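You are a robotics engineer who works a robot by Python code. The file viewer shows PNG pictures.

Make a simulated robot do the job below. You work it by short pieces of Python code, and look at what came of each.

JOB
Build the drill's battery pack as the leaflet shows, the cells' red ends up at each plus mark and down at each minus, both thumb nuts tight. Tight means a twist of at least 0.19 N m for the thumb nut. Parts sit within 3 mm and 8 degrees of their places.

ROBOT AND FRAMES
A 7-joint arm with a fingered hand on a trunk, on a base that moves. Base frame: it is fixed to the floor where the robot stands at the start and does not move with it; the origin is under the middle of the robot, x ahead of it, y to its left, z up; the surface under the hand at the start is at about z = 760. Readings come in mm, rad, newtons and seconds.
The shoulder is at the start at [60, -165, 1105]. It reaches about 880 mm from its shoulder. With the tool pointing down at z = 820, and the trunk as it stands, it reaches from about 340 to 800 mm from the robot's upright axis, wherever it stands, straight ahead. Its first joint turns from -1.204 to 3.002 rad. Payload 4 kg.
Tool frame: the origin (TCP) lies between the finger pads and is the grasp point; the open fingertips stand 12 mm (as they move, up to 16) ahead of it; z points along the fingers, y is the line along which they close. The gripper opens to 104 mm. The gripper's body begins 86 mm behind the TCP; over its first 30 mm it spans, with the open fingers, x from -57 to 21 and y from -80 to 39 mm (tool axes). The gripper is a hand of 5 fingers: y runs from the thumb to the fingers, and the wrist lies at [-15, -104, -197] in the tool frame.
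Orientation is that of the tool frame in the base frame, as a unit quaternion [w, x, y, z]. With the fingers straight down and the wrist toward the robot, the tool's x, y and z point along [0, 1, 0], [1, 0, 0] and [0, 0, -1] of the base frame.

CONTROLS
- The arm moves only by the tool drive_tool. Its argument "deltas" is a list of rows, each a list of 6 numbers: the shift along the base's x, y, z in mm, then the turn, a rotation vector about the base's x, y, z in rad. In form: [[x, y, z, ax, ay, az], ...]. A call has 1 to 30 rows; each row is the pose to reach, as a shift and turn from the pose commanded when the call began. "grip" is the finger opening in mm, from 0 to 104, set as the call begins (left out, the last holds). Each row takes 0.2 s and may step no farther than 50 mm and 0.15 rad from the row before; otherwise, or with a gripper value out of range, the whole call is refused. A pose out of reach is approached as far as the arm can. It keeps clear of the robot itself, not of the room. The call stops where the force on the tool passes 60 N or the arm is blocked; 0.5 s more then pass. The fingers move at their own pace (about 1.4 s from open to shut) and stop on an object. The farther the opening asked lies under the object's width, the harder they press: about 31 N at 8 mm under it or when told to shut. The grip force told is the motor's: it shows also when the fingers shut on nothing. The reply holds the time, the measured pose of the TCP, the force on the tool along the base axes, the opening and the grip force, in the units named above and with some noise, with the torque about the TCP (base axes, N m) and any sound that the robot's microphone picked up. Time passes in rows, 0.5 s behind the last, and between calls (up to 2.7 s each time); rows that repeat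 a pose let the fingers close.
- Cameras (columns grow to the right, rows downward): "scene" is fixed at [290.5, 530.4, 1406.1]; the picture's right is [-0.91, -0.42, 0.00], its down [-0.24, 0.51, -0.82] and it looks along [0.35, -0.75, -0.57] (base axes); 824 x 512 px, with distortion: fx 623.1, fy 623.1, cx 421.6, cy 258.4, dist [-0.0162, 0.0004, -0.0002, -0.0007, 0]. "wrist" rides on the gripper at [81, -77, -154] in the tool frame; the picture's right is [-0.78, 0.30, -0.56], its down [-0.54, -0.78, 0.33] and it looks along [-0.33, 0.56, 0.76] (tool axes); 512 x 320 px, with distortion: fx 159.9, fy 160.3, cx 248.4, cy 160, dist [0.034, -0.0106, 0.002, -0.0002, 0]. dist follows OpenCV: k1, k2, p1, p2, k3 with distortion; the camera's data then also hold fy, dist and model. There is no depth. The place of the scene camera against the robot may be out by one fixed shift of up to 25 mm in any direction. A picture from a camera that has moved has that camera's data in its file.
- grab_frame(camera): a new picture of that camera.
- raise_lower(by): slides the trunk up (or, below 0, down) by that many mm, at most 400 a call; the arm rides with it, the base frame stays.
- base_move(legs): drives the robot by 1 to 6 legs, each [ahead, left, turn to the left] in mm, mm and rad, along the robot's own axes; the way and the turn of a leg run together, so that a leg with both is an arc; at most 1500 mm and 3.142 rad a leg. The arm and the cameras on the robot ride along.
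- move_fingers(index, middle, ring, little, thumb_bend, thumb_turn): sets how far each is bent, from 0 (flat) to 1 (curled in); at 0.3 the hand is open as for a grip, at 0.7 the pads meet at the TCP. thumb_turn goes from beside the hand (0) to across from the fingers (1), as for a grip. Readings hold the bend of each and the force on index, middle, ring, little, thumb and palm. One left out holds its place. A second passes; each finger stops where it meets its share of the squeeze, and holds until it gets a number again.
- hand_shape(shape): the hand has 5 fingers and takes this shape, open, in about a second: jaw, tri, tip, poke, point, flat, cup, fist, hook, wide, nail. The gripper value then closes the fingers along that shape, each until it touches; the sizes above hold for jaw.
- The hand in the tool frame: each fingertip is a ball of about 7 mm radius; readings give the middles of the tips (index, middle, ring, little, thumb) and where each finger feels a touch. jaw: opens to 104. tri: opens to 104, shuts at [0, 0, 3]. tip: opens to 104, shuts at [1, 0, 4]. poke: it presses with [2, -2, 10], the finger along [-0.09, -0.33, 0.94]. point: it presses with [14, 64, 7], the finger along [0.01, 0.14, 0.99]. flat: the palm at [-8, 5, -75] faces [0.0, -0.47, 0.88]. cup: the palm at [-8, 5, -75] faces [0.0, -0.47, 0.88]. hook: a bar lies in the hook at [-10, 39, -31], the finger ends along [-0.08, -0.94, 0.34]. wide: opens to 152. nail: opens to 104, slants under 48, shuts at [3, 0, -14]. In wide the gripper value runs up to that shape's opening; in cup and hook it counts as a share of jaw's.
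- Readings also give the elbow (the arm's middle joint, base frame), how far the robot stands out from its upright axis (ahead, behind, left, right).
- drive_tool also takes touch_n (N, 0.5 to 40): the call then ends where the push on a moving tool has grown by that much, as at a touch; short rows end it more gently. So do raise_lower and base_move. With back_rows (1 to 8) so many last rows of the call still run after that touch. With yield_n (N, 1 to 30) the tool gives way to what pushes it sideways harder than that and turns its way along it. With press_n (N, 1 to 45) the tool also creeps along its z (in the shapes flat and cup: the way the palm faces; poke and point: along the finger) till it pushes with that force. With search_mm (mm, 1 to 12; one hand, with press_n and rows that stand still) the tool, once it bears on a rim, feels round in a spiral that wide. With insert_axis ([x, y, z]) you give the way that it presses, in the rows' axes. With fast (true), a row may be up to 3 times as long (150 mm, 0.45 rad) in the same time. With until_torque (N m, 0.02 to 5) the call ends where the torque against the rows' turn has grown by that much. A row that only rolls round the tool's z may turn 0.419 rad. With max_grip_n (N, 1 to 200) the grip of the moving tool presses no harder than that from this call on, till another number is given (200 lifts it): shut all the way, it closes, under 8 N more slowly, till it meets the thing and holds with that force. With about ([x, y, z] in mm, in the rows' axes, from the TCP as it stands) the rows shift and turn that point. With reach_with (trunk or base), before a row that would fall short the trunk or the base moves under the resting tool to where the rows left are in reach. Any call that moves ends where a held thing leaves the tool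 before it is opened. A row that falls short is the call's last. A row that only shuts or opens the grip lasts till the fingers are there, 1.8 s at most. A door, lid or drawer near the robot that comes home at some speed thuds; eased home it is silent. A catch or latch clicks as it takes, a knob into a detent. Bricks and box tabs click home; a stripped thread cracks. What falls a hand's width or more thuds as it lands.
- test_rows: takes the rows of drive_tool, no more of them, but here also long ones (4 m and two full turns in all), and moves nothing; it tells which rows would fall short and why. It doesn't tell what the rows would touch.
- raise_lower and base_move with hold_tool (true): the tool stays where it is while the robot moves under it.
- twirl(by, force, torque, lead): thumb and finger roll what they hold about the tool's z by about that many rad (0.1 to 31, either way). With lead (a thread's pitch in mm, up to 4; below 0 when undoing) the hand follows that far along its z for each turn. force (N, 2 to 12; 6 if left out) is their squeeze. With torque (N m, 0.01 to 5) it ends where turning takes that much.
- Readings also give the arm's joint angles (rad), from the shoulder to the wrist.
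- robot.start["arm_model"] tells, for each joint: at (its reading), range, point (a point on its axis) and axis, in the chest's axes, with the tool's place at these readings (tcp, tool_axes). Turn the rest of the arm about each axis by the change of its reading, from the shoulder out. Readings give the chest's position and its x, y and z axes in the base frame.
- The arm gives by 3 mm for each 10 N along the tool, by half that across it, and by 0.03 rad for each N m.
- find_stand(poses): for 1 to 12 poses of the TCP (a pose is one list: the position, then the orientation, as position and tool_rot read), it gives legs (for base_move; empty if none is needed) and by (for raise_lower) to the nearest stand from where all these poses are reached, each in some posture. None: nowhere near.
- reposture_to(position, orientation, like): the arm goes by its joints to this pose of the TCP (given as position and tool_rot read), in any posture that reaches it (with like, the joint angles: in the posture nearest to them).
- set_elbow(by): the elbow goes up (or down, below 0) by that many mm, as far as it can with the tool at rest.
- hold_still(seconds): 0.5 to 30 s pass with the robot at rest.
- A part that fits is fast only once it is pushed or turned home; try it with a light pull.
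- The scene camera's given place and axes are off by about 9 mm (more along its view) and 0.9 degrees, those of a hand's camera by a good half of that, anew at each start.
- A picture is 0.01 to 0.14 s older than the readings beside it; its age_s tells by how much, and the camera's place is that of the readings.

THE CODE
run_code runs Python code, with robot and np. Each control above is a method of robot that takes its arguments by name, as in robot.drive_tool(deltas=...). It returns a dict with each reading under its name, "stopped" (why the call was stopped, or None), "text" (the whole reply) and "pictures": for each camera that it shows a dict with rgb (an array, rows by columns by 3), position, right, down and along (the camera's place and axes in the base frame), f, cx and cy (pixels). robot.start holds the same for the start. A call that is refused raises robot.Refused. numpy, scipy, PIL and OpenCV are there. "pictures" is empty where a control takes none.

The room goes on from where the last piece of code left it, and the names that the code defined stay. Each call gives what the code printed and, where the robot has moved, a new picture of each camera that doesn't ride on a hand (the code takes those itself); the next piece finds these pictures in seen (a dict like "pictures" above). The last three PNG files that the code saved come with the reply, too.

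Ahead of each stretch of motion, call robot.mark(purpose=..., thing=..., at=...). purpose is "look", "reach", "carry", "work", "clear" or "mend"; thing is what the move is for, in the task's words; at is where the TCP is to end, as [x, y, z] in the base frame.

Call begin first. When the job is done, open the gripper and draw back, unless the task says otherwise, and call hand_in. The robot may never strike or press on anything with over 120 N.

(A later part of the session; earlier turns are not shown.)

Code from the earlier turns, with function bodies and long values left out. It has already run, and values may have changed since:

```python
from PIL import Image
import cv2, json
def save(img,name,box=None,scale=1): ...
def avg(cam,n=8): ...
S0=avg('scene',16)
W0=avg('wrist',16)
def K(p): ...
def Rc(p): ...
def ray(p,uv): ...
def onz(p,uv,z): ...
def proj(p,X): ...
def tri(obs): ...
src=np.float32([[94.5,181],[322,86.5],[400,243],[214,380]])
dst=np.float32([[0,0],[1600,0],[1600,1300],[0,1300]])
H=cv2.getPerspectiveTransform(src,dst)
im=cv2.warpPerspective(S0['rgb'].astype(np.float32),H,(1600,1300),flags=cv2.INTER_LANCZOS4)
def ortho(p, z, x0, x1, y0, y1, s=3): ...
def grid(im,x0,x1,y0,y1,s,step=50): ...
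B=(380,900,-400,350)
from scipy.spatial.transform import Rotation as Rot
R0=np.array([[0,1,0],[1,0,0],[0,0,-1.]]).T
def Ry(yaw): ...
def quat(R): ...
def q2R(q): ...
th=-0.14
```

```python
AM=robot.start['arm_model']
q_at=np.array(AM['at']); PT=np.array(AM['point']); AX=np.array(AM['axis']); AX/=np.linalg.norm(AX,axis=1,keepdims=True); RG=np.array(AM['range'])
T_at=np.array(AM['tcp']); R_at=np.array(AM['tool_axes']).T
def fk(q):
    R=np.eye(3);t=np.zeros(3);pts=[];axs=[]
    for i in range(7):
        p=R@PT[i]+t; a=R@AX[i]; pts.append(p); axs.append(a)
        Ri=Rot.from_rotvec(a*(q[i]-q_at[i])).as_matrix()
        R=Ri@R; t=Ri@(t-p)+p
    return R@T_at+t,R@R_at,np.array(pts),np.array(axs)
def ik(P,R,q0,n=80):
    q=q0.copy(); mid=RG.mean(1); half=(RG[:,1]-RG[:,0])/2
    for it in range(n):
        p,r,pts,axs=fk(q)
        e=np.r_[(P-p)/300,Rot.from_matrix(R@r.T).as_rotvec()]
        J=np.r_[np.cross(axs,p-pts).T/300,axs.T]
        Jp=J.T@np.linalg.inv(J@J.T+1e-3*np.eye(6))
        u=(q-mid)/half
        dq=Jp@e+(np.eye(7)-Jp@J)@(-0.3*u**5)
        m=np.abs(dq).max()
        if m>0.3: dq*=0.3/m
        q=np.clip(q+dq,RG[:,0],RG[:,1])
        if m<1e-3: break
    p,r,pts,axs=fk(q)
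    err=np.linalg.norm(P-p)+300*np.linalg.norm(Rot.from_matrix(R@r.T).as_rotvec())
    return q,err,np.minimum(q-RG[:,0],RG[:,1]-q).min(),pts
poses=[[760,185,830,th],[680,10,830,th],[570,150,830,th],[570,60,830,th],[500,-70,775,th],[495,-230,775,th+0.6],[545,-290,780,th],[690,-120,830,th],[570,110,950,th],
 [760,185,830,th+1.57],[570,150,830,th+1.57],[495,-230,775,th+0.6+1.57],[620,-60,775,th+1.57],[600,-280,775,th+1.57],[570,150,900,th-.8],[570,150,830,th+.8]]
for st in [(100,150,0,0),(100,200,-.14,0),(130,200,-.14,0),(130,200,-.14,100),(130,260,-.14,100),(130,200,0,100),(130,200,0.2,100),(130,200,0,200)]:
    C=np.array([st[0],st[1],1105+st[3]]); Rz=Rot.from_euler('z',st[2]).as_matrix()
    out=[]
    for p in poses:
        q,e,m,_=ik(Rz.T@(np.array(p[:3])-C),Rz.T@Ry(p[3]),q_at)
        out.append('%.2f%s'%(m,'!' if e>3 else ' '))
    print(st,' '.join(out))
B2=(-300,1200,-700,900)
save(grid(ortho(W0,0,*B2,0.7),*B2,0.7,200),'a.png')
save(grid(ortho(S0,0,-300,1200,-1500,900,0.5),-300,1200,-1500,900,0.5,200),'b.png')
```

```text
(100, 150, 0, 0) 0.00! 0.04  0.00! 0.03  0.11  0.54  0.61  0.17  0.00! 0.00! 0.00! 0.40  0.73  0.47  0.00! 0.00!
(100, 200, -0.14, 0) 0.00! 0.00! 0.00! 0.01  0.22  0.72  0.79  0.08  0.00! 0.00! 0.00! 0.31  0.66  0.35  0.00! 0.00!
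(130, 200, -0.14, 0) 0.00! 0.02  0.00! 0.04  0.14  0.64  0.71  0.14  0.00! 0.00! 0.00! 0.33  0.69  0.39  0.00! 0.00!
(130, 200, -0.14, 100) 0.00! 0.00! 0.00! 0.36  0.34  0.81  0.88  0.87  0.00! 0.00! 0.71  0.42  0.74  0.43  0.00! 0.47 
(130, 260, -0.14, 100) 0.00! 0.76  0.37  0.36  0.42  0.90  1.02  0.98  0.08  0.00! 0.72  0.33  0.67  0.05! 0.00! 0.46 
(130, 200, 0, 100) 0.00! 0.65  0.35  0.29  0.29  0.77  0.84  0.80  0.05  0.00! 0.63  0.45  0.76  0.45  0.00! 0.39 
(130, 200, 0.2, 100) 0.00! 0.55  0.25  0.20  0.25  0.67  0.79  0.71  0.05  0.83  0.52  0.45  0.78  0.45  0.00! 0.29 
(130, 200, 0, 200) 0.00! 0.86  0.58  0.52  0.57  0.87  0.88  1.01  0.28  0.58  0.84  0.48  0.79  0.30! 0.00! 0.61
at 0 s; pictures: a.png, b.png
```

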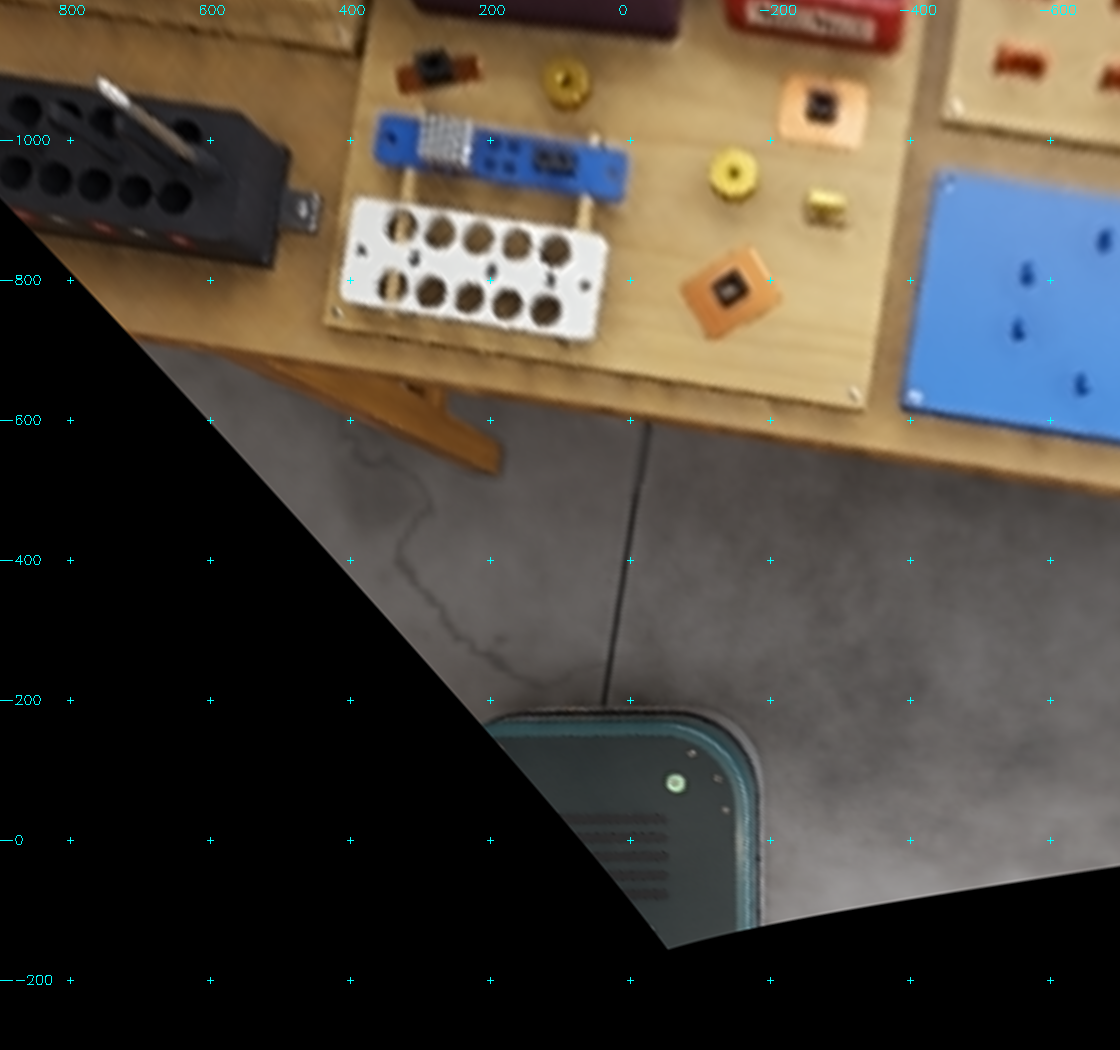

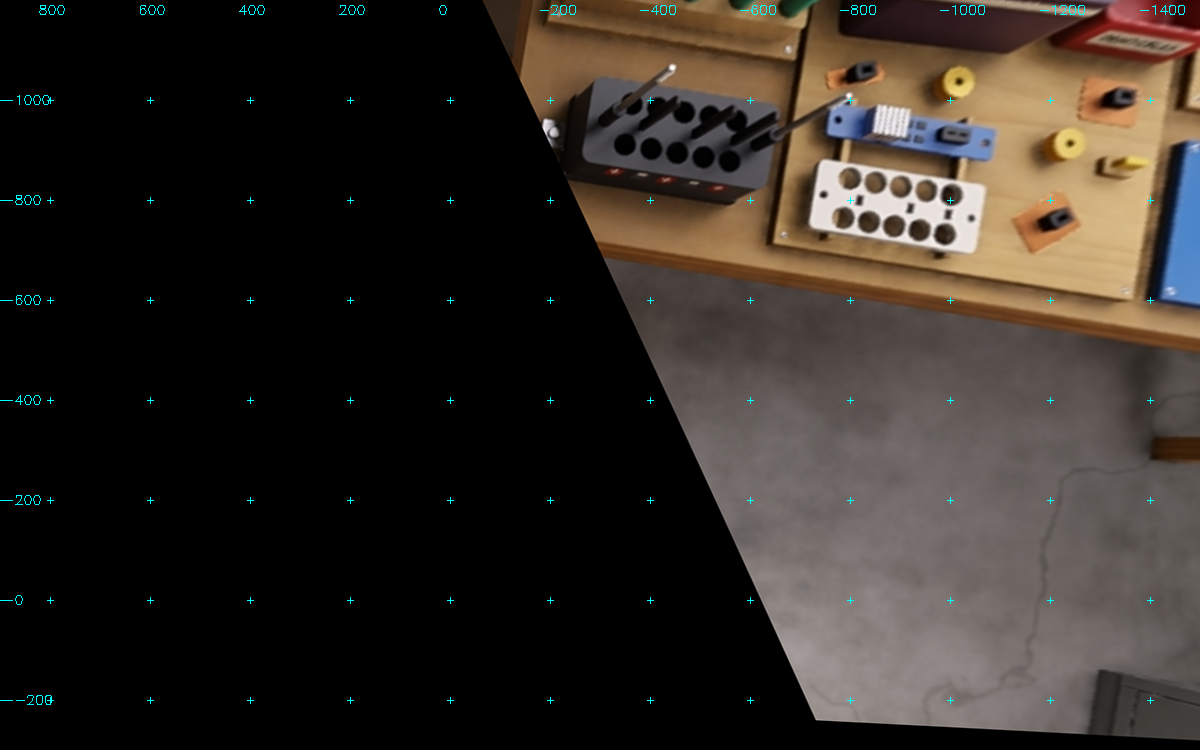

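```python
poses=[[750,185,830,th+.8],[750,185,830,th+1.57],[680,10,830,th+.8],[570,150,830,th],[570,150,900,th],[570,60,830,th],[500,-70,775,th],[495,-230,775,th+0.6],[545,-290,780,th],[690,-120,830,th],[570,110,960,th],
 [570,150,830,th+1.57],[495,-230,775,th+0.6+1.57],[620,-60,775,th+1.57],[600,-280,775,th+1.57],[570,170,880,th+.8],[570,170,880,th+2.0]]
q1=np.array([0.7,1.0,0.6,1.5,1.0,-1.0,0.3])
for st in [(130,200,0,200),(150,220,0,200),(150,220,0,250),(150,220,0.15,220),(150,220,0.3,220),(160,240,0,220),(160,240,0.15,220),(130,240,0.15,220)]:
    C=np.array([st[0],st[1],1105+st[3]]); Rz=Rot.from_euler('z',st[2]).as_matrix()
    out=[]
    for p in poses:
        q,e,m,_=ik(Rz.T@(np.array(p[:3])-C),Rz.T@Ry(p[3]),q_at,150)
        out.append('%.2f%s'%(m,'!' if e>3 else ' '))
    print(st,' '.join(out))
st=(150,220,0,220);C=np.array([st[0],st[1],1105+st[3]])
for p in poses:
    q,e,m,pts=ik((np.array(p[:3])-C),Ry(p[3]),q_at,150); print(p,np.round(q,2),round(e,1),np.round(pts[3]+C))
```

```text
(130, 200, 0, 200) 0.00! 0.62  1.03  0.58  0.41  0.52  0.57  0.87  0.88  1.01  0.26  0.84  0.48  0.79  0.30! 0.50  0.81 
(150, 220, 0, 200) 0.83  0.72  0.97  0.51  0.34  0.47  0.56  0.85  0.87  0.97  0.19  0.77  0.48  0.79  0.31! 0.43  0.81 
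(150, 220, 0, 250) 0.77  0.63  1.03  0.65  0.45  0.61  0.69  0.90  0.85  0.98  0.29  0.91  0.42  0.79  0.33! 0.56  0.85 
(150, 220, 0.15, 220) 0.95  0.86  0.95  0.50  0.31  0.47  0.59  0.80  0.78  0.96  0.16  0.75  0.49  0.80  0.01! 0.41  0.77 
(150, 220, 0.3, 220) 1.04  0.92  0.90  0.44  0.25  0.42  0.47  0.73  0.72  0.85  0.09  0.69  0.46  0.80  0.00! 0.36  0.70 
(160, 240, 0, 220) 0.85  0.74  1.01  0.52  0.34  0.50  0.63  0.88  0.87  1.02  0.19  0.80  0.45  0.77  0.32! 0.45  0.82 
(160, 240, 0.15, 220) 0.98  0.90  0.95  0.46  0.27  0.45  0.55  0.80  0.80  0.95  0.12  0.73  0.43  0.78  0.00! 0.38  0.74 
(130, 240, 0.15, 220) 0.95  0.84  1.05  0.53  0.35  0.52  0.61  0.84  0.85  1.00  0.20  0.82  0.39  0.75  0.33! 0.46  0.84 
[750, 185, 830, 0.66] [ 0.63  0.4  -0.89  1.26  0.77 -0.82 -0.08] 0.0 [ 408.  -60. 1076.]
[750, 185, 830, 1.4300000000000002] [ 0.8   0.28 -0.86  0.85  1.38 -1.1  -1.27] 0.0 [ 456.  -22. 1106.]
[680, 10, 830, 0.66] [ 0.29  0.7  -0.51  1.49  1.02 -0.86 -0.44] 0.0 [ 303. -154. 1078.]
[570, 150, 830, -0.14] [ 0.08  0.48 -0.78  1.95 -0.15 -1.3   1.05] 0.0 [ 249.  -87. 1021.]
[570, 150, 900, -0.14] [ 0.3   0.62 -0.94  2.13  0.01 -1.51  1.18] 0.1 [ 304. -125. 1056.]
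[570, 60, 830, -0.14] [-0.04  0.66 -0.59  1.99 -0.01 -1.15  0.96] 0.0 [ 215. -140. 1050.]
[500, -70, 775, -0.14] [-0.49  0.4   0.09  1.89  0.25 -0.78  0.26] 0.0 [  81.  -77. 1041.]
[495, -230, 775, 0.45999999999999996] [-0.28  0.52  0.51  1.38  1.2  -1.1  -1.2 ] 0.0 [ 146. -118. 1041.]
[545, -290, 780, -0.14] [-0.14  0.46  0.56  1.33  0.82 -0.91 -0.61] 0.0 [ 185. -101. 1026.]
[690, -120, 830, -0.14] [ 0.15  0.69 -0.26  1.49  0.49 -0.88  0.37] 0.0 [ 268. -154. 1066.]
[570, 110, 960, -0.14] [ 0.67  0.88 -1.21  2.29  0.28 -1.53  1.41] 0.1 [ 357. -192. 1151.]
[570, 150, 830, 1.4300000000000002] [ 0.4   0.71 -0.88  1.69  1.26 -0.98 -0.9 ] 0.0 [ 324. -153. 1085.]
[495, -230, 775, 2.0300000000000002] [ 0.4   0.95 -0.72  0.82  1.72 -1.53 -2.49] 0.1 [ 304. -211. 1141.]
[620, -60, 775, 1.4300000000000002] [ 0.37  0.71 -0.52  1.08  1.54 -1.22 -1.65] 0.0 [ 321. -157. 1087.]
[600, -280, 775, 1.4300000000000002] [ 0.62  0.74 -0.21  0.36  1.33 -1.55 -2.26] 41.1 [ 372. -168. 1132.]
[570, 170, 880, 0.66] [ 0.3   0.73 -0.87  2.03  0.49 -1.    0.34] 0.0 [ 298. -158. 1079.]
[570, 170, 880, 1.8599999999999999] [ 0.68  0.7  -1.09  1.66  1.52 -1.17 -1.19] 0.0 [ 387. -148. 1122.]
at 0 s; pictures: none, as the robot has not moved
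```

```python
LOG=[]
def show(r,keys=('time','position','wrist_force','moment','width','grip_force','finger forces','stopped')):
    print(' | '.join('%s %s'%(k,r.get(k)) for k in keys))
    extra=[l for l in r['text'].split('\n') if not any(l.startswith(k) for k in ('time','position','tool_rot','wrist_force','moment','width','grip_force','shape','bend','finger','joint','elbow','trunk','robot x','stands','chest'))]
    if extra: print('   >>',' / '.join(extra))
robot.mark(purpose='reach',thing='cell',at=[517,-152,1140])
r=robot.base_move(legs=[[145,215,0]]); print(r['text'])
r=robot.raise_lower(by=230,hold_tool=True); print(r['text'])
r=robot.hand_shape(shape='tip'); print(r['text'])
V={}
def snap(name,n=6):
    V[name]=dict(w=avg('wrist',n),s=avg('scene',n),r=r); return V[name]
v=snap('v1'); save(v['w']['rgb'],'a.png',None,3)
```

```text
time: 2.3
position: [518.5, -153.8, 1141.0]
tool_rot: [-0.002, 0.707, 0.708, -0.001]
wrist_force: [-0.8, 0.4, -0.8]
moment: [0.01, 0.01, 0.03]
width: 103.5
grip_force: 0.1
shape: jaw
bend: [0.3, 0.3, 0.3, 0.3, 0.3, 0.97]
finger forces: [0.0, 0.0, 0.0, 0.1, 0.0, 0.0]
fingertips: [[5.8, 58.3, 3.0], [-10.7, 58.2, 3.9], [-27.3, 58.9, 0.3], [-43.0, 56.8, -18.9], [-0.7, -59.2, 2.2]]
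joint angles: [0.323, 1.559, 0.534, 2.047, 1.658, -1.766, 0.48]
elbow: [224.2, -289.8, 1117.4]
trunk travel left (down, up): [-600.0, 310.0]
robot x, y, heading: [151.0, 215.2, -0.003]
stands out: [447.0, 240.0, 240.0, 574.0]
chest position: [149.5, 209.2, 1106.3]
chest axes: [[1.0, -0.0002, -0.0011], [0.0002, 1.0, 0.0036], [0.0011, -0.0036, 1.0]]
time: 6.2
position: [520.2, -152.8, 1139.4]
tool_rot: [-0.002, 0.707, 0.708, 0.0]
wrist_force: [0.1, -0.1, -0.6]
moment: [0.02, 0.0, 0.01]
width: 103.5
grip_force: 0.1
shape: jaw
bend: [0.3, 0.3, 0.3, 0.3, 0.3, 0.97]
finger forces: [0.0, 0.0, 0.1, 0.0, 0.0, 0.0]
fingertips: [[5.8, 58.3, 3.0], [-10.7, 58.2, 3.9], [-27.3, 58.9, 0.3], [-43.0, 56.8, -18.9], [-0.7, -59.2, 2.2]]
joint angles: [-0.119, 0.803, 0.691, 2.334, 1.033, -1.773, 0.18]
elbow: [197.9, -206.4, 1106.9]
trunk travel left (down, up): [-830.0, 80.0]
robot x, y, heading: [151.2, 215.6, -0.003]
stands out: [448.0, 240.0, 240.0, 498.0]
chest position: [149.2, 210.0, 1333.5]
chest axes: [[1.0, -0.0002, -0.0008], [0.0002, 1.0, 0.0034], [0.0008, -0.0034, 1.0]]
time: 7.1
position: [519.8, -154.5, 1140.6]
tool_rot: [-0.001, 0.707, 0.708, 0.0]
wrist_force: [-0.2, 0.7, 0.4]
moment: [0.01, -0.04, 0.01]
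width: 102.0
grip_force: 0.1
shape: tip
bend: [0.31, 0.9, 0.92, 0.93, 0.3, 0.97]
finger forces: [0.1, 0.0, 0.0, 0.1, 0.1, 0.0]
fingertips: [[0.6, 57.6, 2.8], [-9.6, -4.5, -43.4], [-24.6, -8.1, -50.5], [-36.4, -9.1, -57.3], [-0.7, -59.2, 2.2]]
joint angles: [-0.12, 0.803, 0.695, 2.335, 1.035, -1.775, 0.182]
elbow: [197.9, -206.4, 1106.9]
trunk travel left (down, up): [-830.0, 80.0]
robot x, y, heading: [151.2, 215.6, -0.003]
stands out: [437.0, 240.0, 240.0, 498.0]
chest position: [149.2, 209.9, 1333.4]
chest axes: [[1.0, -0.0002, -0.0008], [0.0002, 1.0, 0.0035], [0.0008, -0.0035, 1.0]]
at 7 s; pictures: scene, a.png
```

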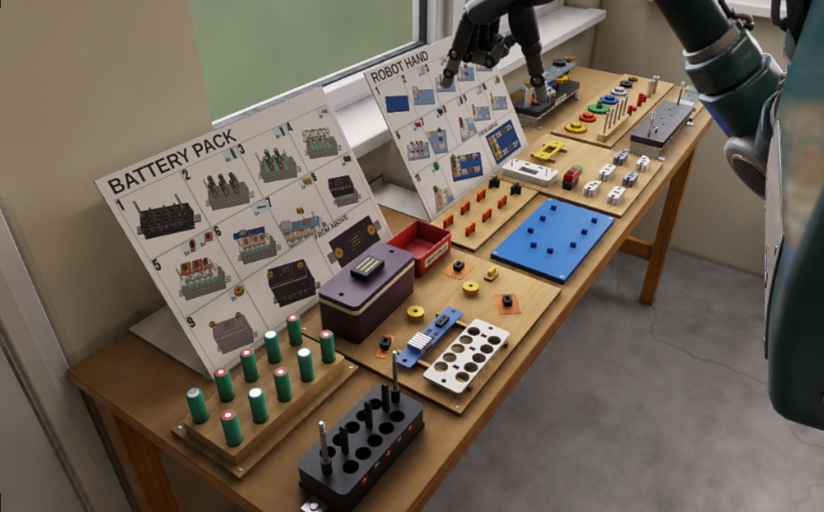

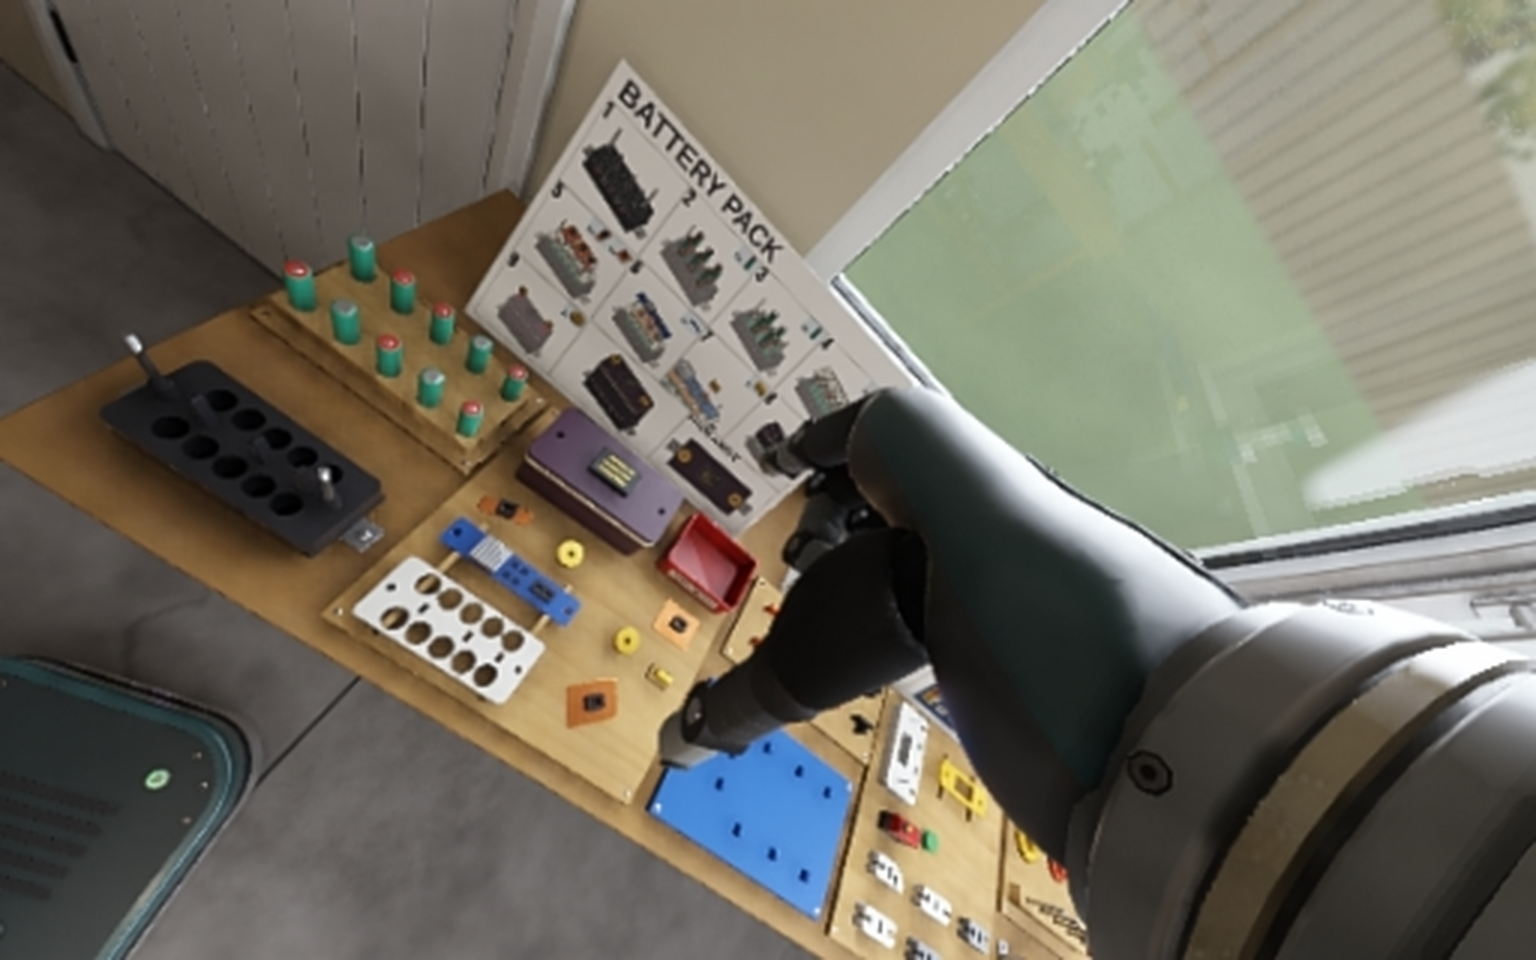

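```python
L=[robot.grab_frame(camera='wrist') for i in range(12)]
print(L[0].keys(),L[0]['taken'])
for l in L[:6]:
    p=l['pictures']['wrist']; print(p['position'],p['right'],p['along'],p['age_s'])
print(np.std([l['pictures']['wrist']['position'] for l in L],axis=0))
p=V['v1']['w']; Rt=q2R(r['tool_rot']); print(Rt.T@(p['position']-np.array(r['position'])), Rt.T@Rc(p))
p=W0; Rt=q2R(robot.start['tool_rot']); print(Rt.T@(p['position']-np.array(robot.start['position'])), Rt.T@Rc(p))
save(np.clip(V['v1']['s']['rgb']*1.5,0,255),'a.png',(420,0,580,120),8)
save(V['v1']['w']['rgb'],'b.png',(20,60,270,290),6)
import os; print(os.listdir('.'))
```

```text
dict_keys(['stopped', 'text', 'taken', 'pictures']) 
[ 440.9  -70.4 1295.3] [ 0.2972 -0.7774  0.5544] [ 0.5538 -0.3326 -0.7634] 0.053
[ 440.9  -70.4 1295.3] [ 0.2972 -0.7774  0.5544] [ 0.5538 -0.3326 -0.7634] 0.053
[ 440.9  -70.4 1295.3] [ 0.2972 -0.7774  0.5544] [ 0.5538 -0.3326 -0.7634] 0.053
[ 440.9  -70.4 1295.3] [ 0.2972 -0.7774  0.5544] [ 0.5538 -0.3326 -0.7634] 0.053
[ 440.9  -70.4 1295.3] [ 0.2972 -0.7774  0.5544] [ 0.5538 -0.3326 -0.7634] 0.053
[ 440.9  -70.4 1295.3] [ 0.2972 -0.7774  0.5544] [ 0.5538 -0.3326 -0.7634] 0.053
[5.68434189e-14 1.42108547e-14 2.27373675e-13]
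[  84.43008389  -78.99939168 -154.46930779] [[-0.77703406 -0.53326923 -0.33446131]
 [ 0.29531678 -0.77818525  0.5544067 ]
 [-0.55591728  0.33194552  0.76214539]]
[  83.13008708  -78.70165476 -154.77156767] [[-0.77643364 -0.53427163 -0.33416201]
 [ 0.29561678 -0.77708582  0.55560614]
 [-0.55651686  0.33254255  0.76144412]]
['now.json', '.link', '.new', 'a.png', '.mark', 'c.png', '.shown', 'printed.txt', 'pics', 'b.png']
at 7 s; pictures: a.png, b.png
```

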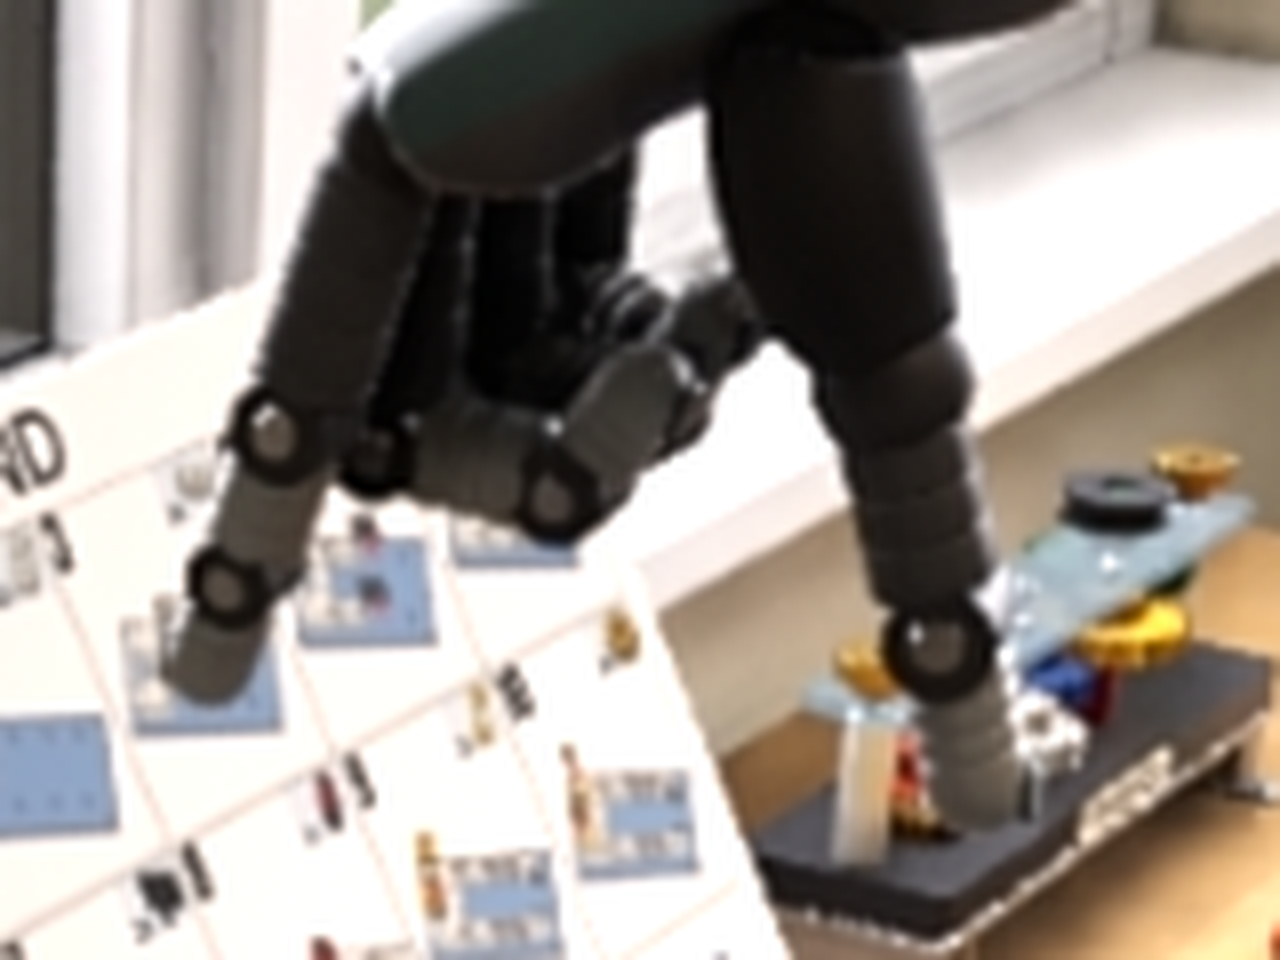

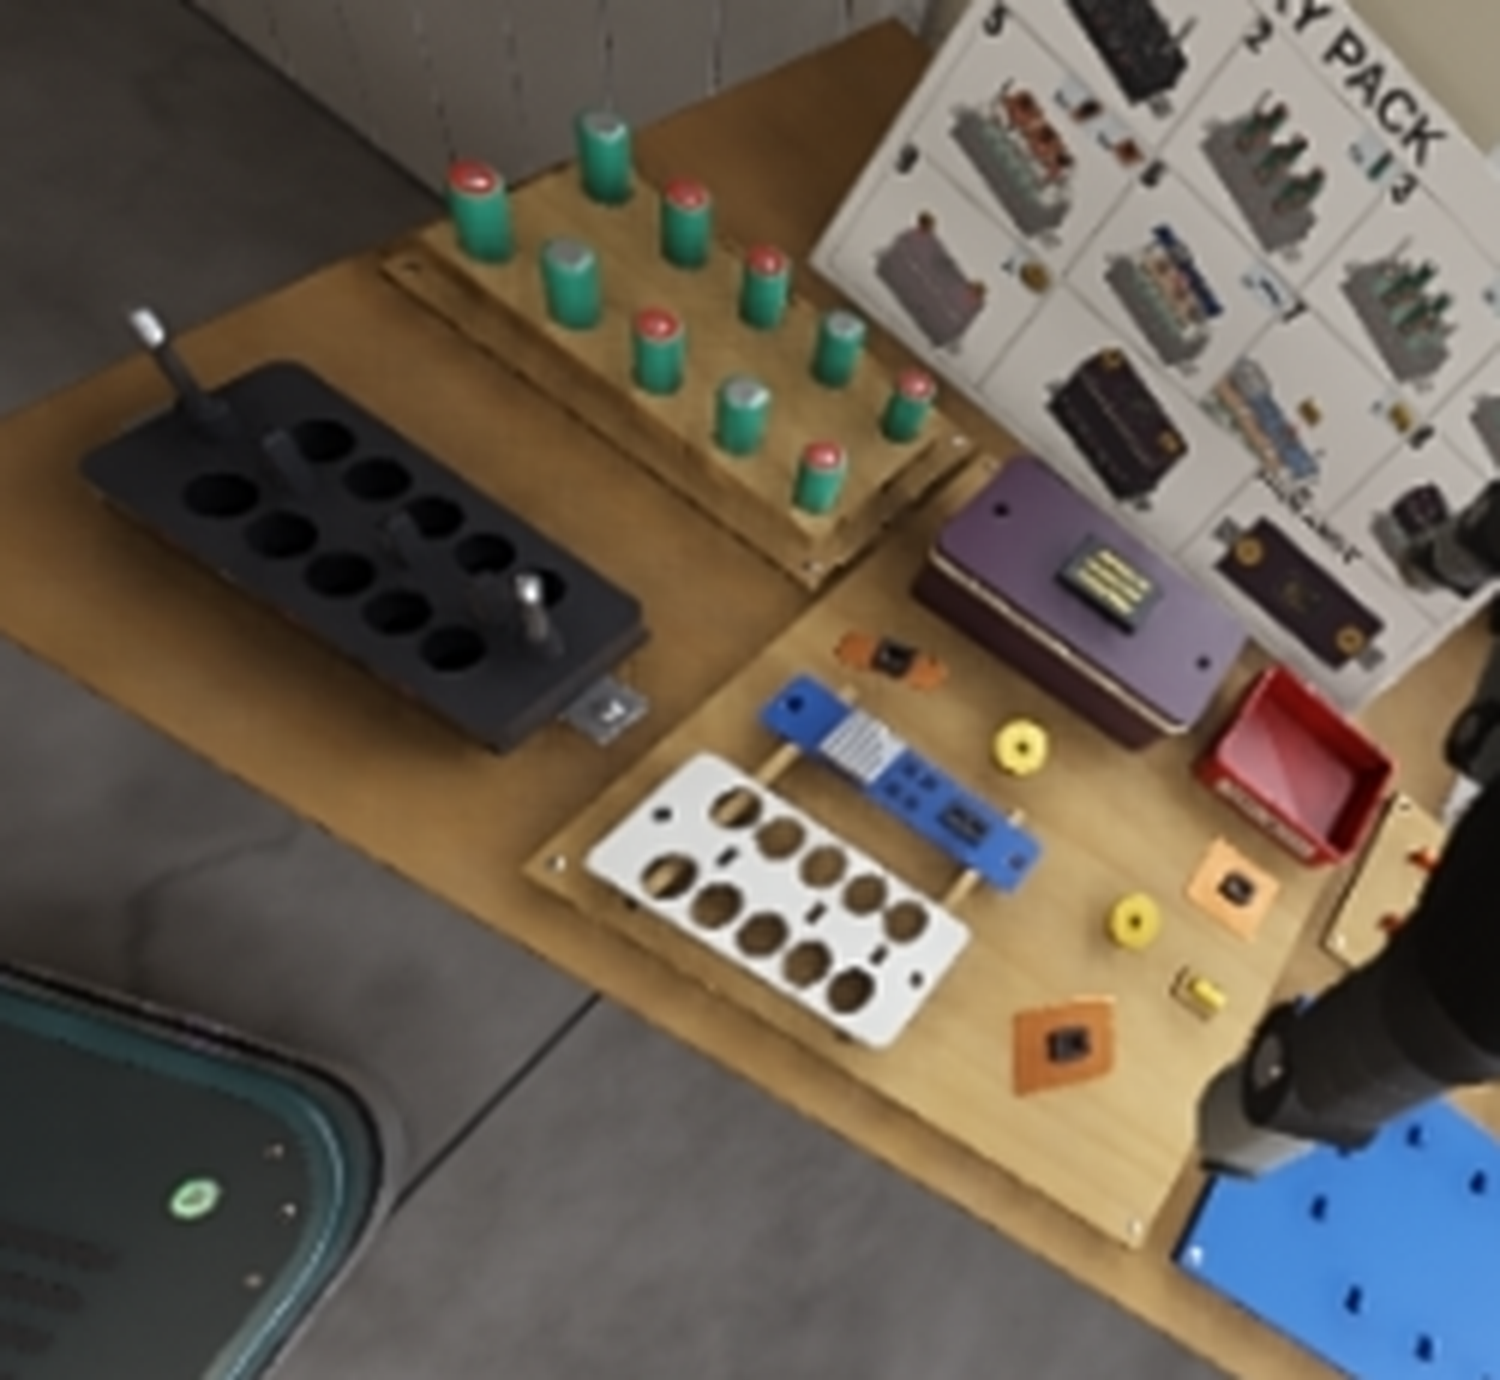

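```python
CAL=[]  # (reading pos, reading R, cam pos, cam R)
def orth(R):
    u,s,vt=np.linalg.svd(R); return u@vt
def note_cal(r,p): CAL.append((np.array(r['position']),q2R(r['tool_rot']),p['position'].copy(),orth(Rc(p))))
note_cal(robot.start,W0); note_cal(r,V['v1']['w'])
def mount():
    Rm=Rot.from_matrix(np.array([c[1].T@c[3] for c in CAL])).mean().as_matrix()
    tm=np.mean([(c[3]@Rm.T).T@(c[2]-c[0]) for c in CAL],axis=0)
    return tm,Rm
TM,RM=mount()
def tcp_of(p):
    R=orth(Rc(p))@RM.T; return p['position']-R@TM,R
def here():
    return tcp_of(robot.grab_frame(camera='wrist')['pictures']['wrist'])
def yaw_of(R): return float(np.arctan2(R[1,1],R[0,1]))
def path_rows(P0,Rs,way,R1,vmax=42,wmax=0.13,rnd=25,rot_span=(0,1),endslow=True):
    pts=[np.array(P0,float)]+[np.array(w,float) for w in way]
    dense=[pts[0]]
    for i in range(1,len(pts)-1):
        a,b,c=pts[i-1],pts[i],pts[i+1]
        la=np.linalg.norm(b-a); lc=np.linalg.norm(c-b); d=min(rnd,la*0.5,lc*0.5)
        if d<1e-6: continue
        s=b+(a-b)/la*d; e=b+(c-b)/lc*d
        for t in np.linspace(0,1,12): dense.append((1-t)**2*s+2*t*(1-t)*b+t*t*e)
    dense.append(pts[-1]); dense=np.array(dense)
    sl=np.r_[0,np.cumsum(np.linalg.norm(np.diff(dense,axis=0),axis=1)+1e-9)]; Lt=sl[-1]
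    rv=Rot.from_matrix(R1@Rs.T).as_rotvec()
    for n in range(1,31):
        t=np.arange(1,n+1)/n; u=0.4*t+0.6*(3*t*t-2*t**3)
        P=np.array([np.interp(u*Lt,sl,dense[:,k]) for k in range(3)]).T-pts[0]
        f=np.clip((u-rot_span[0])/(rot_span[1]-rot_span[0]),0,1)
        rows=np.c_[P,f[:,None]*rv]
        d=np.diff(np.r_[np.zeros((1,6)),rows],axis=0)
        if np.linalg.norm(d[:,:3],axis=1).max()<=vmax and np.linalg.norm(d[:,3:],axis=1).max()<=wmax: break
    return rows
def goto(way,R1=None,grip=None,vmax=42,rnd=25,rot_span=(0,1),quiet=False,**kw):
    global r
    P0,Rs=here()
    if np.ndim(way)==1: way=[way]
    if R1 is None: R1=Rs
    rows=path_rows(P0,Rs,way,R1,vmax=vmax,rnd=rnd,rot_span=rot_span)
    if grip is not None: kw['grip']=grip
    r=robot.drive_tool(deltas=rows.tolist(),**kw)
    p=robot.grab_frame(camera='wrist')['pictures']['wrist']; note_cal(r,p)
    P,R=tcp_of(p)
    if not quiet:
        show(r); print('   tcp',np.round(P,1),'err',np.round(P-np.array(way[-1]),1),'rot err',np.round(Rot.from_matrix(R@R1.T).as_rotvec(),4),'rows',len(rows))
    return r
robot.mark(purpose='reach',thing='cell',at=[675,12,830])
goto([570,-110,960],Ry(0.1),grip=40)
v=snap('v2'); save(v['w']['rgb'],'a.png',None,3)
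print(r['fingertips'])
```

```text
time 9.4 | position [568.7, -108.9, 961.4] | wrist_force [0.3, -1.2, 0.4] | moment [0.02, 0.01, 0.0] | width 39.6 | grip_force 0.0 | finger forces [0.0, 0.0, 0.1, 0.0, 0.1, 0.0] | stopped None
   tcp [ 571.6 -109.7  961.7] err [1.6 0.3 1.7] rot err [ 0.0012 -0.0023 -0.0007] rows 6
[[-0.8, 26.2, 3.6], [-8.8, -3.4, -46.8], [-25.7, -7.3, -56.0], [-35.3, -9.0, -61.8], [-0.3, -28.1, 3.1]]
at 9 s; pictures: scene, a.png
```

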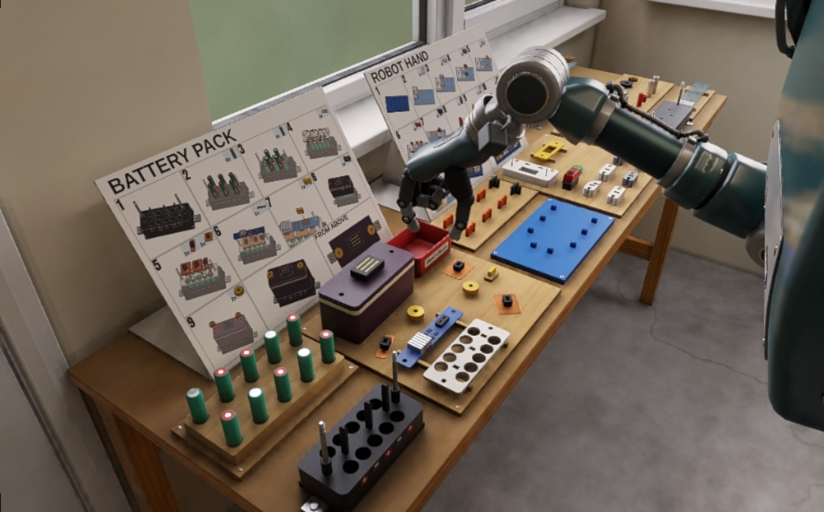

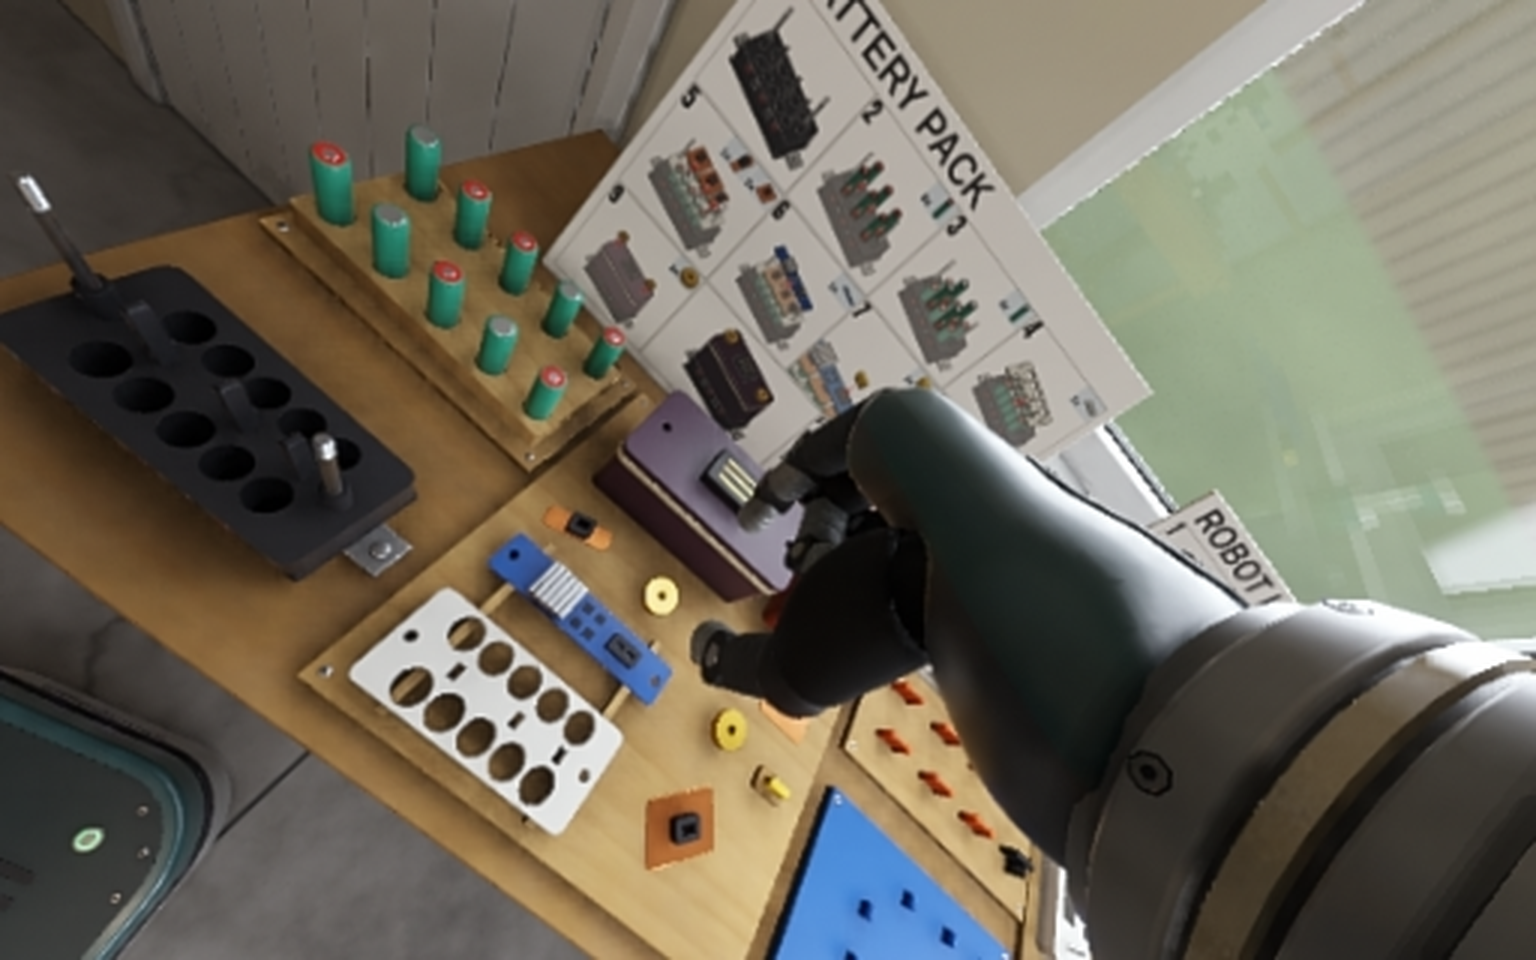

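```python
from scipy.optimize import least_squares
IM={'S':S0,'w0':W0,'v1':V['v1']['w'],'v2':V['v2']['w']}
OBS={}
def add(view,org,sc,d):
    for k,(x,y) in d.items(): OBS[(view,k)]=np.array([org[0]+x/sc-0.5,org[1]+y/sc-0.5])
add('S',(280,340),8,dict(hn1=(566,1015),hn2=(665,907),hn3=(759,804),hn4=(851,705),hn5=(938,611),hf3=(578,698),hf5=(760,513),stL=(329,662),stR=(914,97),scr_rack=(568,217),tabL=(270,1325)))
add('S',(360,240),7,dict(sn1=(717,959),sn2=(776,890),sn3=(833,825),sn4=(888,762),sn5=(940,702),sf1=(567,887),sf2=(628,821),sf3=(686,758),sf4=(742,697),sf5=(795,640),sL=(586,985),sR=(914,617),bL=(314,844),bR=(653,501),nut1=(390,497),nut2=(776,320),covR=(220,80),scrNL=(686,1166),scrNR=(1367,346)))
add('S',(160,200),3.5,dict(cn1=(238,752),cn2=(333,674),cn3=(422,601),cn4=(504,533),cn5=(580,470),cf1=(116,675),cf2=(212,602),cf3=(302,534),cf4=(386,471),cf5=(464,411),covL=(634,330),scr_rackL=(280,943)))
add('w0',(0,0),7,dict(hn1=(72,302),hn2=(135,352),hn3=(198,402),hn4=(264,453),hn5=(329,502),cn1=(383,20),cn2=(490,112),cn3=(597,205),cn4=(701,295),cn5=(801,382),cf2=(646,87),cf3=(745,176),cf4=(838,261),cf5=(927,343),stR=(371,345),
   sn1=(595,808),sn2=(656,853),sn3=(713,892),sn4=(768,933),sn5=(821,972),sf1=(686,763),sf2=(743,804),sf3=(797,845),sf4=(849,884),sf5=(898,923),sL=(591,745),sR=(908,981),bL=(775,680),bR=(1050,896),nut1=(1066,787),nut2=(1199,988),covL=(1025,486),covR=(1281,703),scrNL=(460,779),scrNR=(1182,1297),scr_rack=(808,558),scr_rackL=(334,160)))
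add('v1',(20,60),6,dict(hn1=(221,495),hn2=(281,535),hn3=(339,574),hn4=(397,612),hn5=(452,649),hf1=(322,441),hf2=(378,479),hf4=(485,554),cn1=(474,178),cn2=(567,253),cn3=(657,324),cn4=(743,391),cn5=(825,457),cf1=(602,125),cf2=(686,193),cf3=(766,261),cf4=(843,324),cf5=(915,384),stL=(140,316),stR=(526,584),
   sn1=(669,876),sn2=(715,905),sn3=(761,934),sn4=(807,963),sn5=(851,990),sf1=(735,807),sf2=(780,837),sf3=(824,866),sf4=(865,894),sf5=(906,921),sL=(661,814),sR=(916,979),bL=(795,704),bR=(1016,861),nut1=(1022,747),nut2=(1135,921),covL=(1001,510),covR=(1203,663),scrNL=(557,862),scrNR=(1134,1227),scr_rack=(812,567),scr_rackL=(411,266)))
add('v2',(0,0),3,dict(hn1=(99,358),hn2=(142,394),hn3=(184,429),hn4=(226,463),hn5=(266,495),hf1=(187,327),hf2=(227,361),cn1=(329,153),cn2=(390,214),cn3=(447,272),cn4=(502,326),cn5=(552,377),cf1=(424,134),cf2=(475,190),cf3=(523,241),cf4=(570,291),cf5=(613,338),stL=(22,180),stR=(323,441),
   sn1=(410,686),sn2=(443,712),sn3=(475,737),sn4=(506,761),sn5=(537,785),sf1=(465,633),sf2=(495,657),sf3=(524,682),sf4=(552,705),sf5=(580,728),sL=(411,636),sR=(584,776),bL=(514,555),bR=(655,681),nut1=(661,596),nut2=(731,730),covL=(667,427),scrNL=(324,671),scr_rack=(531,458),scr_rackL=(283,227)))
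PAR=dict(s=np.zeros(6),w=np.zeros(6),d={})
def adj(p,kind,par=None,dv=None):
    par=par or PAR; q=dict(p); R=orth(Rc(p))
    if kind=='s':
        x=par['s']; pos=p['position']+x[:3]; R=Rot.from_rotvec(x[3:]).as_matrix()@R
    else:
        x=par['w']; pos=p['position']+R@x[:3]; R=R@Rot.from_rotvec(x[3:]).as_matrix()
        if dv is not None: pos=pos+dv[:3]; R=Rot.from_rotvec(dv[3:]).as_matrix()@R
    q['position']=pos; q['right'],q['down'],q['along']=R.T
    return q
def cam(view): return adj(IM[view],'s') if view[0]=='S' else adj(IM[view],'w',dv=PAR['d'].get(view))
PTS={}
def BA(extra=None,sig=0.3,verbose=True):
    global PAR,PTS
    names=sorted({k for v,k in OBS}); names=[k for k in names if sum((v,k) in OBS for v in IM)>=2]
    views=[v for v in IM if v[0]!='S']
    X0=[PTS[k] if k in PTS else tri([(cam(v),OBS[(v,k)]) for v in IM if (v,k) in OBS])[0] for k in names]
    x0=np.r_[PAR['s'],PAR['w'],np.concatenate([PAR['d'].get(v,np.zeros(6)) for v in views]),np.ravel(X0)]
    idx={v:[i for i,k in enumerate(names) if (v,k) in OBS] for v in IM}
    uv={v:np.array([OBS[(v,names[i])] for i in idx[v]]) for v in IM}
    def unpack(x):
        par=dict(s=x[:6],w=x[6:12],d={v:x[12+6*i:18+6*i] for i,v in enumerate(views)}); return par,x[12+6*len(views):].reshape(-1,3)
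    def f(x,det=False):
        par,X=unpack(x); res=[];D={}
        for v in IM:
            if not idx[v]: continue
            c=adj(IM[v],'s',par) if v[0]=='S' else adj(IM[v],'w',par,par['d'][v])
            e=proj(c,X[idx[v]])-uv[v]; D[v]=e; res.append(e.ravel()/sig)
        if det: return D
        res+= [par['s'][:3]/20,par['s'][3:]/0.015,par['w'][:3]/4,par['w'][3:]/0.008]
        for v in views:
            k=4 if v=='w0' else 1
            res+=[par['d'][v][:3]/(0.5*k),par['d'][v][3:]/(0.001*k)]
        P=dict(zip(names,X))
        for g in (['hn','hf'],['sn','sf'],['cn','cf']):
            z=np.array([P[k][2] for k in names if k[:2] in g and k[2:].isdigit()]); res.append((z-z.mean())/0.3)
        if extra: res.append(extra(par,P))
        return np.concatenate(res)
    sc=np.ones(len(x0)); 
    for i in range(2+len(views)): sc[6*i+3:6*i+6]=0.002
    o=least_squares(f,x0,loss='soft_l1',f_scale=2,x_scale=sc)
    PAR,X=unpack(o.x); PTS.update(dict(zip(names,X)))
    if verbose:
        print('s',np.round(PAR['s'],4),'\nw',np.round(PAR['w'],4))
        for v,e in f(o.x,True).items(): print(v,'rms',np.round(np.sqrt((e**2).mean()),2),'worst',names[idx[v][np.argmax((e**2).sum(1))]],np.round(np.abs(e).max(),1),np.round(PAR['d'].get(v,np.zeros(6)),4))
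        C=np.linalg.inv(o.jac.T@o.jac); print('sd',np.round(np.sqrt(np.diag(C))[:12],4))
np.set_printoptions(suppress=True,linewidth=160)
BA()
for k in PTS: print(k,np.round(PTS[k],1))
```

```text
s [  2.298   -6.6664 -23.7789  -0.0017   0.0009  -0.0006] 
w [-0.826  -1.4833 -1.1353  0.0002  0.0053  0.0013]
S rms 0.09 worst cf5 0.3 [0. 0. 0. 0. 0. 0.]
w0 rms 0.14 worst scr_rack 0.4 [ 0.6709  1.0709  0.83   -0.0031 -0.     -0.    ]
v1 rms 0.14 worst scr_rackL 0.4 [ 0.2065 -0.1128  0.1423 -0.0003 -0.0003  0.0002]
v2 rms 0.17 worst scr_rackL 0.5 [-0.2527  0.0517 -0.1818  0.0004  0.0003 -0.0002]
sd [4.9132 4.5931 4.7247 0.003  0.0037 0.0056 3.8525 3.8735 3.9158 0.0043 0.0033 0.0044]
bL [579.1 -36.7 780.9]
bR [ 558.9 -161.9  782.3]
cf1 [755.2 169.7 835.8]
cf2 [748.5 128.5 835.8]
cf3 [741.8  87.2 835.8]
cf4 [735.1  45.7 835.7]
cf5 [728.3   4.4 835.8]
cn1 [696.  178.9 835.8]
cn2 [689.3 137.8 835.7]
cn3 [682.5  96.5 835.7]
cn4 [676.   55.2 835.7]
cn5 [669.3  14.  835.7]
covL [690.8 -61.8 842. ]
covR [ 676.4 -188.7  842.2]
hf1 [582.8 153.3 800.7]
hf2 [579.4 131.3 800.7]
hn1 [549.4 158.6 800.6]
hn2 [545.9 136.9 800.7]
hn3 [542.3 115.3 800.7]
hn4 [538.8  93.4 800.6]
hn5 [535.4  71.8 800.6]
nut1 [ 609.7 -136.2  784.5]
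nut2 [ 557.5 -231.   784.7]
sL [513.9 -21.3 784.2]
sR [ 493.9 -147.3  784.4]
scrNL [484.2  -0.1 769.7]
scrNR [ 436.  -299.6  769. ]
scr_rack [645.5  -3.1 770.7]
scr_rackL [677.2 197.9 770.9]
sf1 [527.5 -43.1 784.5]
sf2 [524.1 -65.  784.5]
sf3 [520.6 -87.  784.4]
sf4 [ 517.2 -108.6  784.4]
sf5 [ 513.7 -130.3  784.3]
sn1 [494.  -37.9 784.4]
sn2 [490.5 -59.8 784.4]
sn3 [487.1 -81.3 784.4]
sn4 [ 483.7 -103.1  784.4]
sn5 [ 480.3 -124.9  784.4]
stL [569.2 174.3 879.8]
stR [549.2  48.3 879.9]
at 9 s; pictures: none, as the robot has not moved
```

```python
def holder_frame():
    L=[];Q=[]
    for k in PTS:
        if k[:2] in('hn','hf'): L.append([(int(k[2])-3)*22,-17 if k[1]=='n' else 17]); Q.append(PTS[k])
    L=np.array(L,float);Q=np.array(Q)
    def f(x): 
        u=np.array([np.sin(x[2]),-np.cos(x[2])]); v=np.array([np.cos(x[2]),np.sin(x[2])])
        return (x[:2]+L[:,:1]*u+L[:,1:]*v-Q[:,:2]).ravel()
    o=least_squares(f,[560,110,-0.15]); return o.x,Q[:,2].mean(),np.abs(o.fun).max()
HF,HZ,e=holder_frame(); print(HF,HZ,e)
def HP(u,v,z): return np.array([HF[0]+u*np.sin(HF[2])+v*np.cos(HF[2]),HF[1]-u*np.cos(HF[2])+v*np.sin(HF[2]),z])
def zof(c,uv,xy):
    o=least_squares(lambda z:proj(c,[xy[0],xy[1],z[0]])[0]-uv,[820.]); return round(o.x[0],1),np.round(o.fun,1)
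c=cam('S'); px=lambda x,y,org=(280,340),sc=8: np.array([org[0]+x/sc-.5,org[1]+y/sc-.5])
for u,pt in [(-33,(507,703)),(11,(706,497)),(44,(840,360))]: print('post',u,zof(c,px(*pt),HP(u,0,0)))
print('collar',zof(c,px(367,962),HP(-64,0,0)),zof(c,px(922,392),HP(64,0,0)),'tab',zof(c,px(270,1325),HP(-92,0,0)))
def overlay(c,pts,box,sc,name=None,gain=1.0,balls=(),lines=(),gamma=1.0):
    im=Image.fromarray(np.clip(255*(c['rgb']/255.)**gamma*gain,0,255).astype(np.uint8)).crop(box); im=np.array(im.resize((int(im.width*sc),int(im.height*sc)),Image.LANCZOS))
    T=lambda X:(proj(c,X)-np.array(box[:2])+0.5)*sc
    if len(pts):
        for q in T(pts): cv2.drawMarker(im,(int(q[0]),int(q[1])),(0,255,255),cv2.MARKER_CROSS,11,1)
    for X,rad in balls:
        d=X-c['position']; d/=np.linalg.norm(d); a=np.cross(d,[0,0,1.]); a/=np.linalg.norm(a); b=np.cross(d,a); t=np.linspace(0,2*np.pi,40)
        cv2.polylines(im,[(T(X+rad*(np.outer(np.cos(t),a)+np.outer(np.sin(t),b)))*16).astype(np.int32)],True,(255,0,255),1,cv2.LINE_AA,4)
    for l in lines: cv2.polylines(im,[(T(l)*16).astype(np.int32)],False,(0,255,255),1,cv2.LINE_AA,4)
    if name: Image.fromarray(im).save(name)
    return im
def ring(X,rad,R=np.eye(3)):
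    t=np.linspace(0,2*np.pi,48); return np.array(X)+rad*(np.outer(np.cos(t),R[:,0])+np.outer(np.sin(t),R[:,1]))
def tips(v):
    P,R=tcp_of(v['w']); return P+np.array(v['r']['fingertips'])@R.T
v=V['v2']
overlay(adj(v['s'],'s'),tips(v),(380,120,520,260),9,'a.png',balls=[(t,7) for t in tips(v)],gamma=0.6)
overlay(adj(v['w'],'w'),tips(v),(210,110,330,250),9,'b.png',balls=[(t,7) for t in tips(v)],gamma=0.6)
v=V['v1']
overlay(adj(v['s'],'s'),tips(v),(420,0,580,120),8,'c.png',balls=[(t,7) for t in tips(v)],gamma=0.6)
```

```text
[559.11832607 112.48579503  -0.1602786 ] 800.6595098581627 0.16985105276935997
post -33 (np.float64(843.2), array([-0.8,  0.1]))
post 11 (np.float64(844.4), array([-0.8,  0.1]))
post 44 (np.float64(844.0), array([-0.2,  0. ]))
collar (np.float64(820.9), array([-0.4,  0.1])) (np.float64(820.0), array([ 0.1, -0. ])) tab (np.float64(772.7), array([-1.4,  0.2]))
at 9 s; pictures: a.png, b.png, c.png
```

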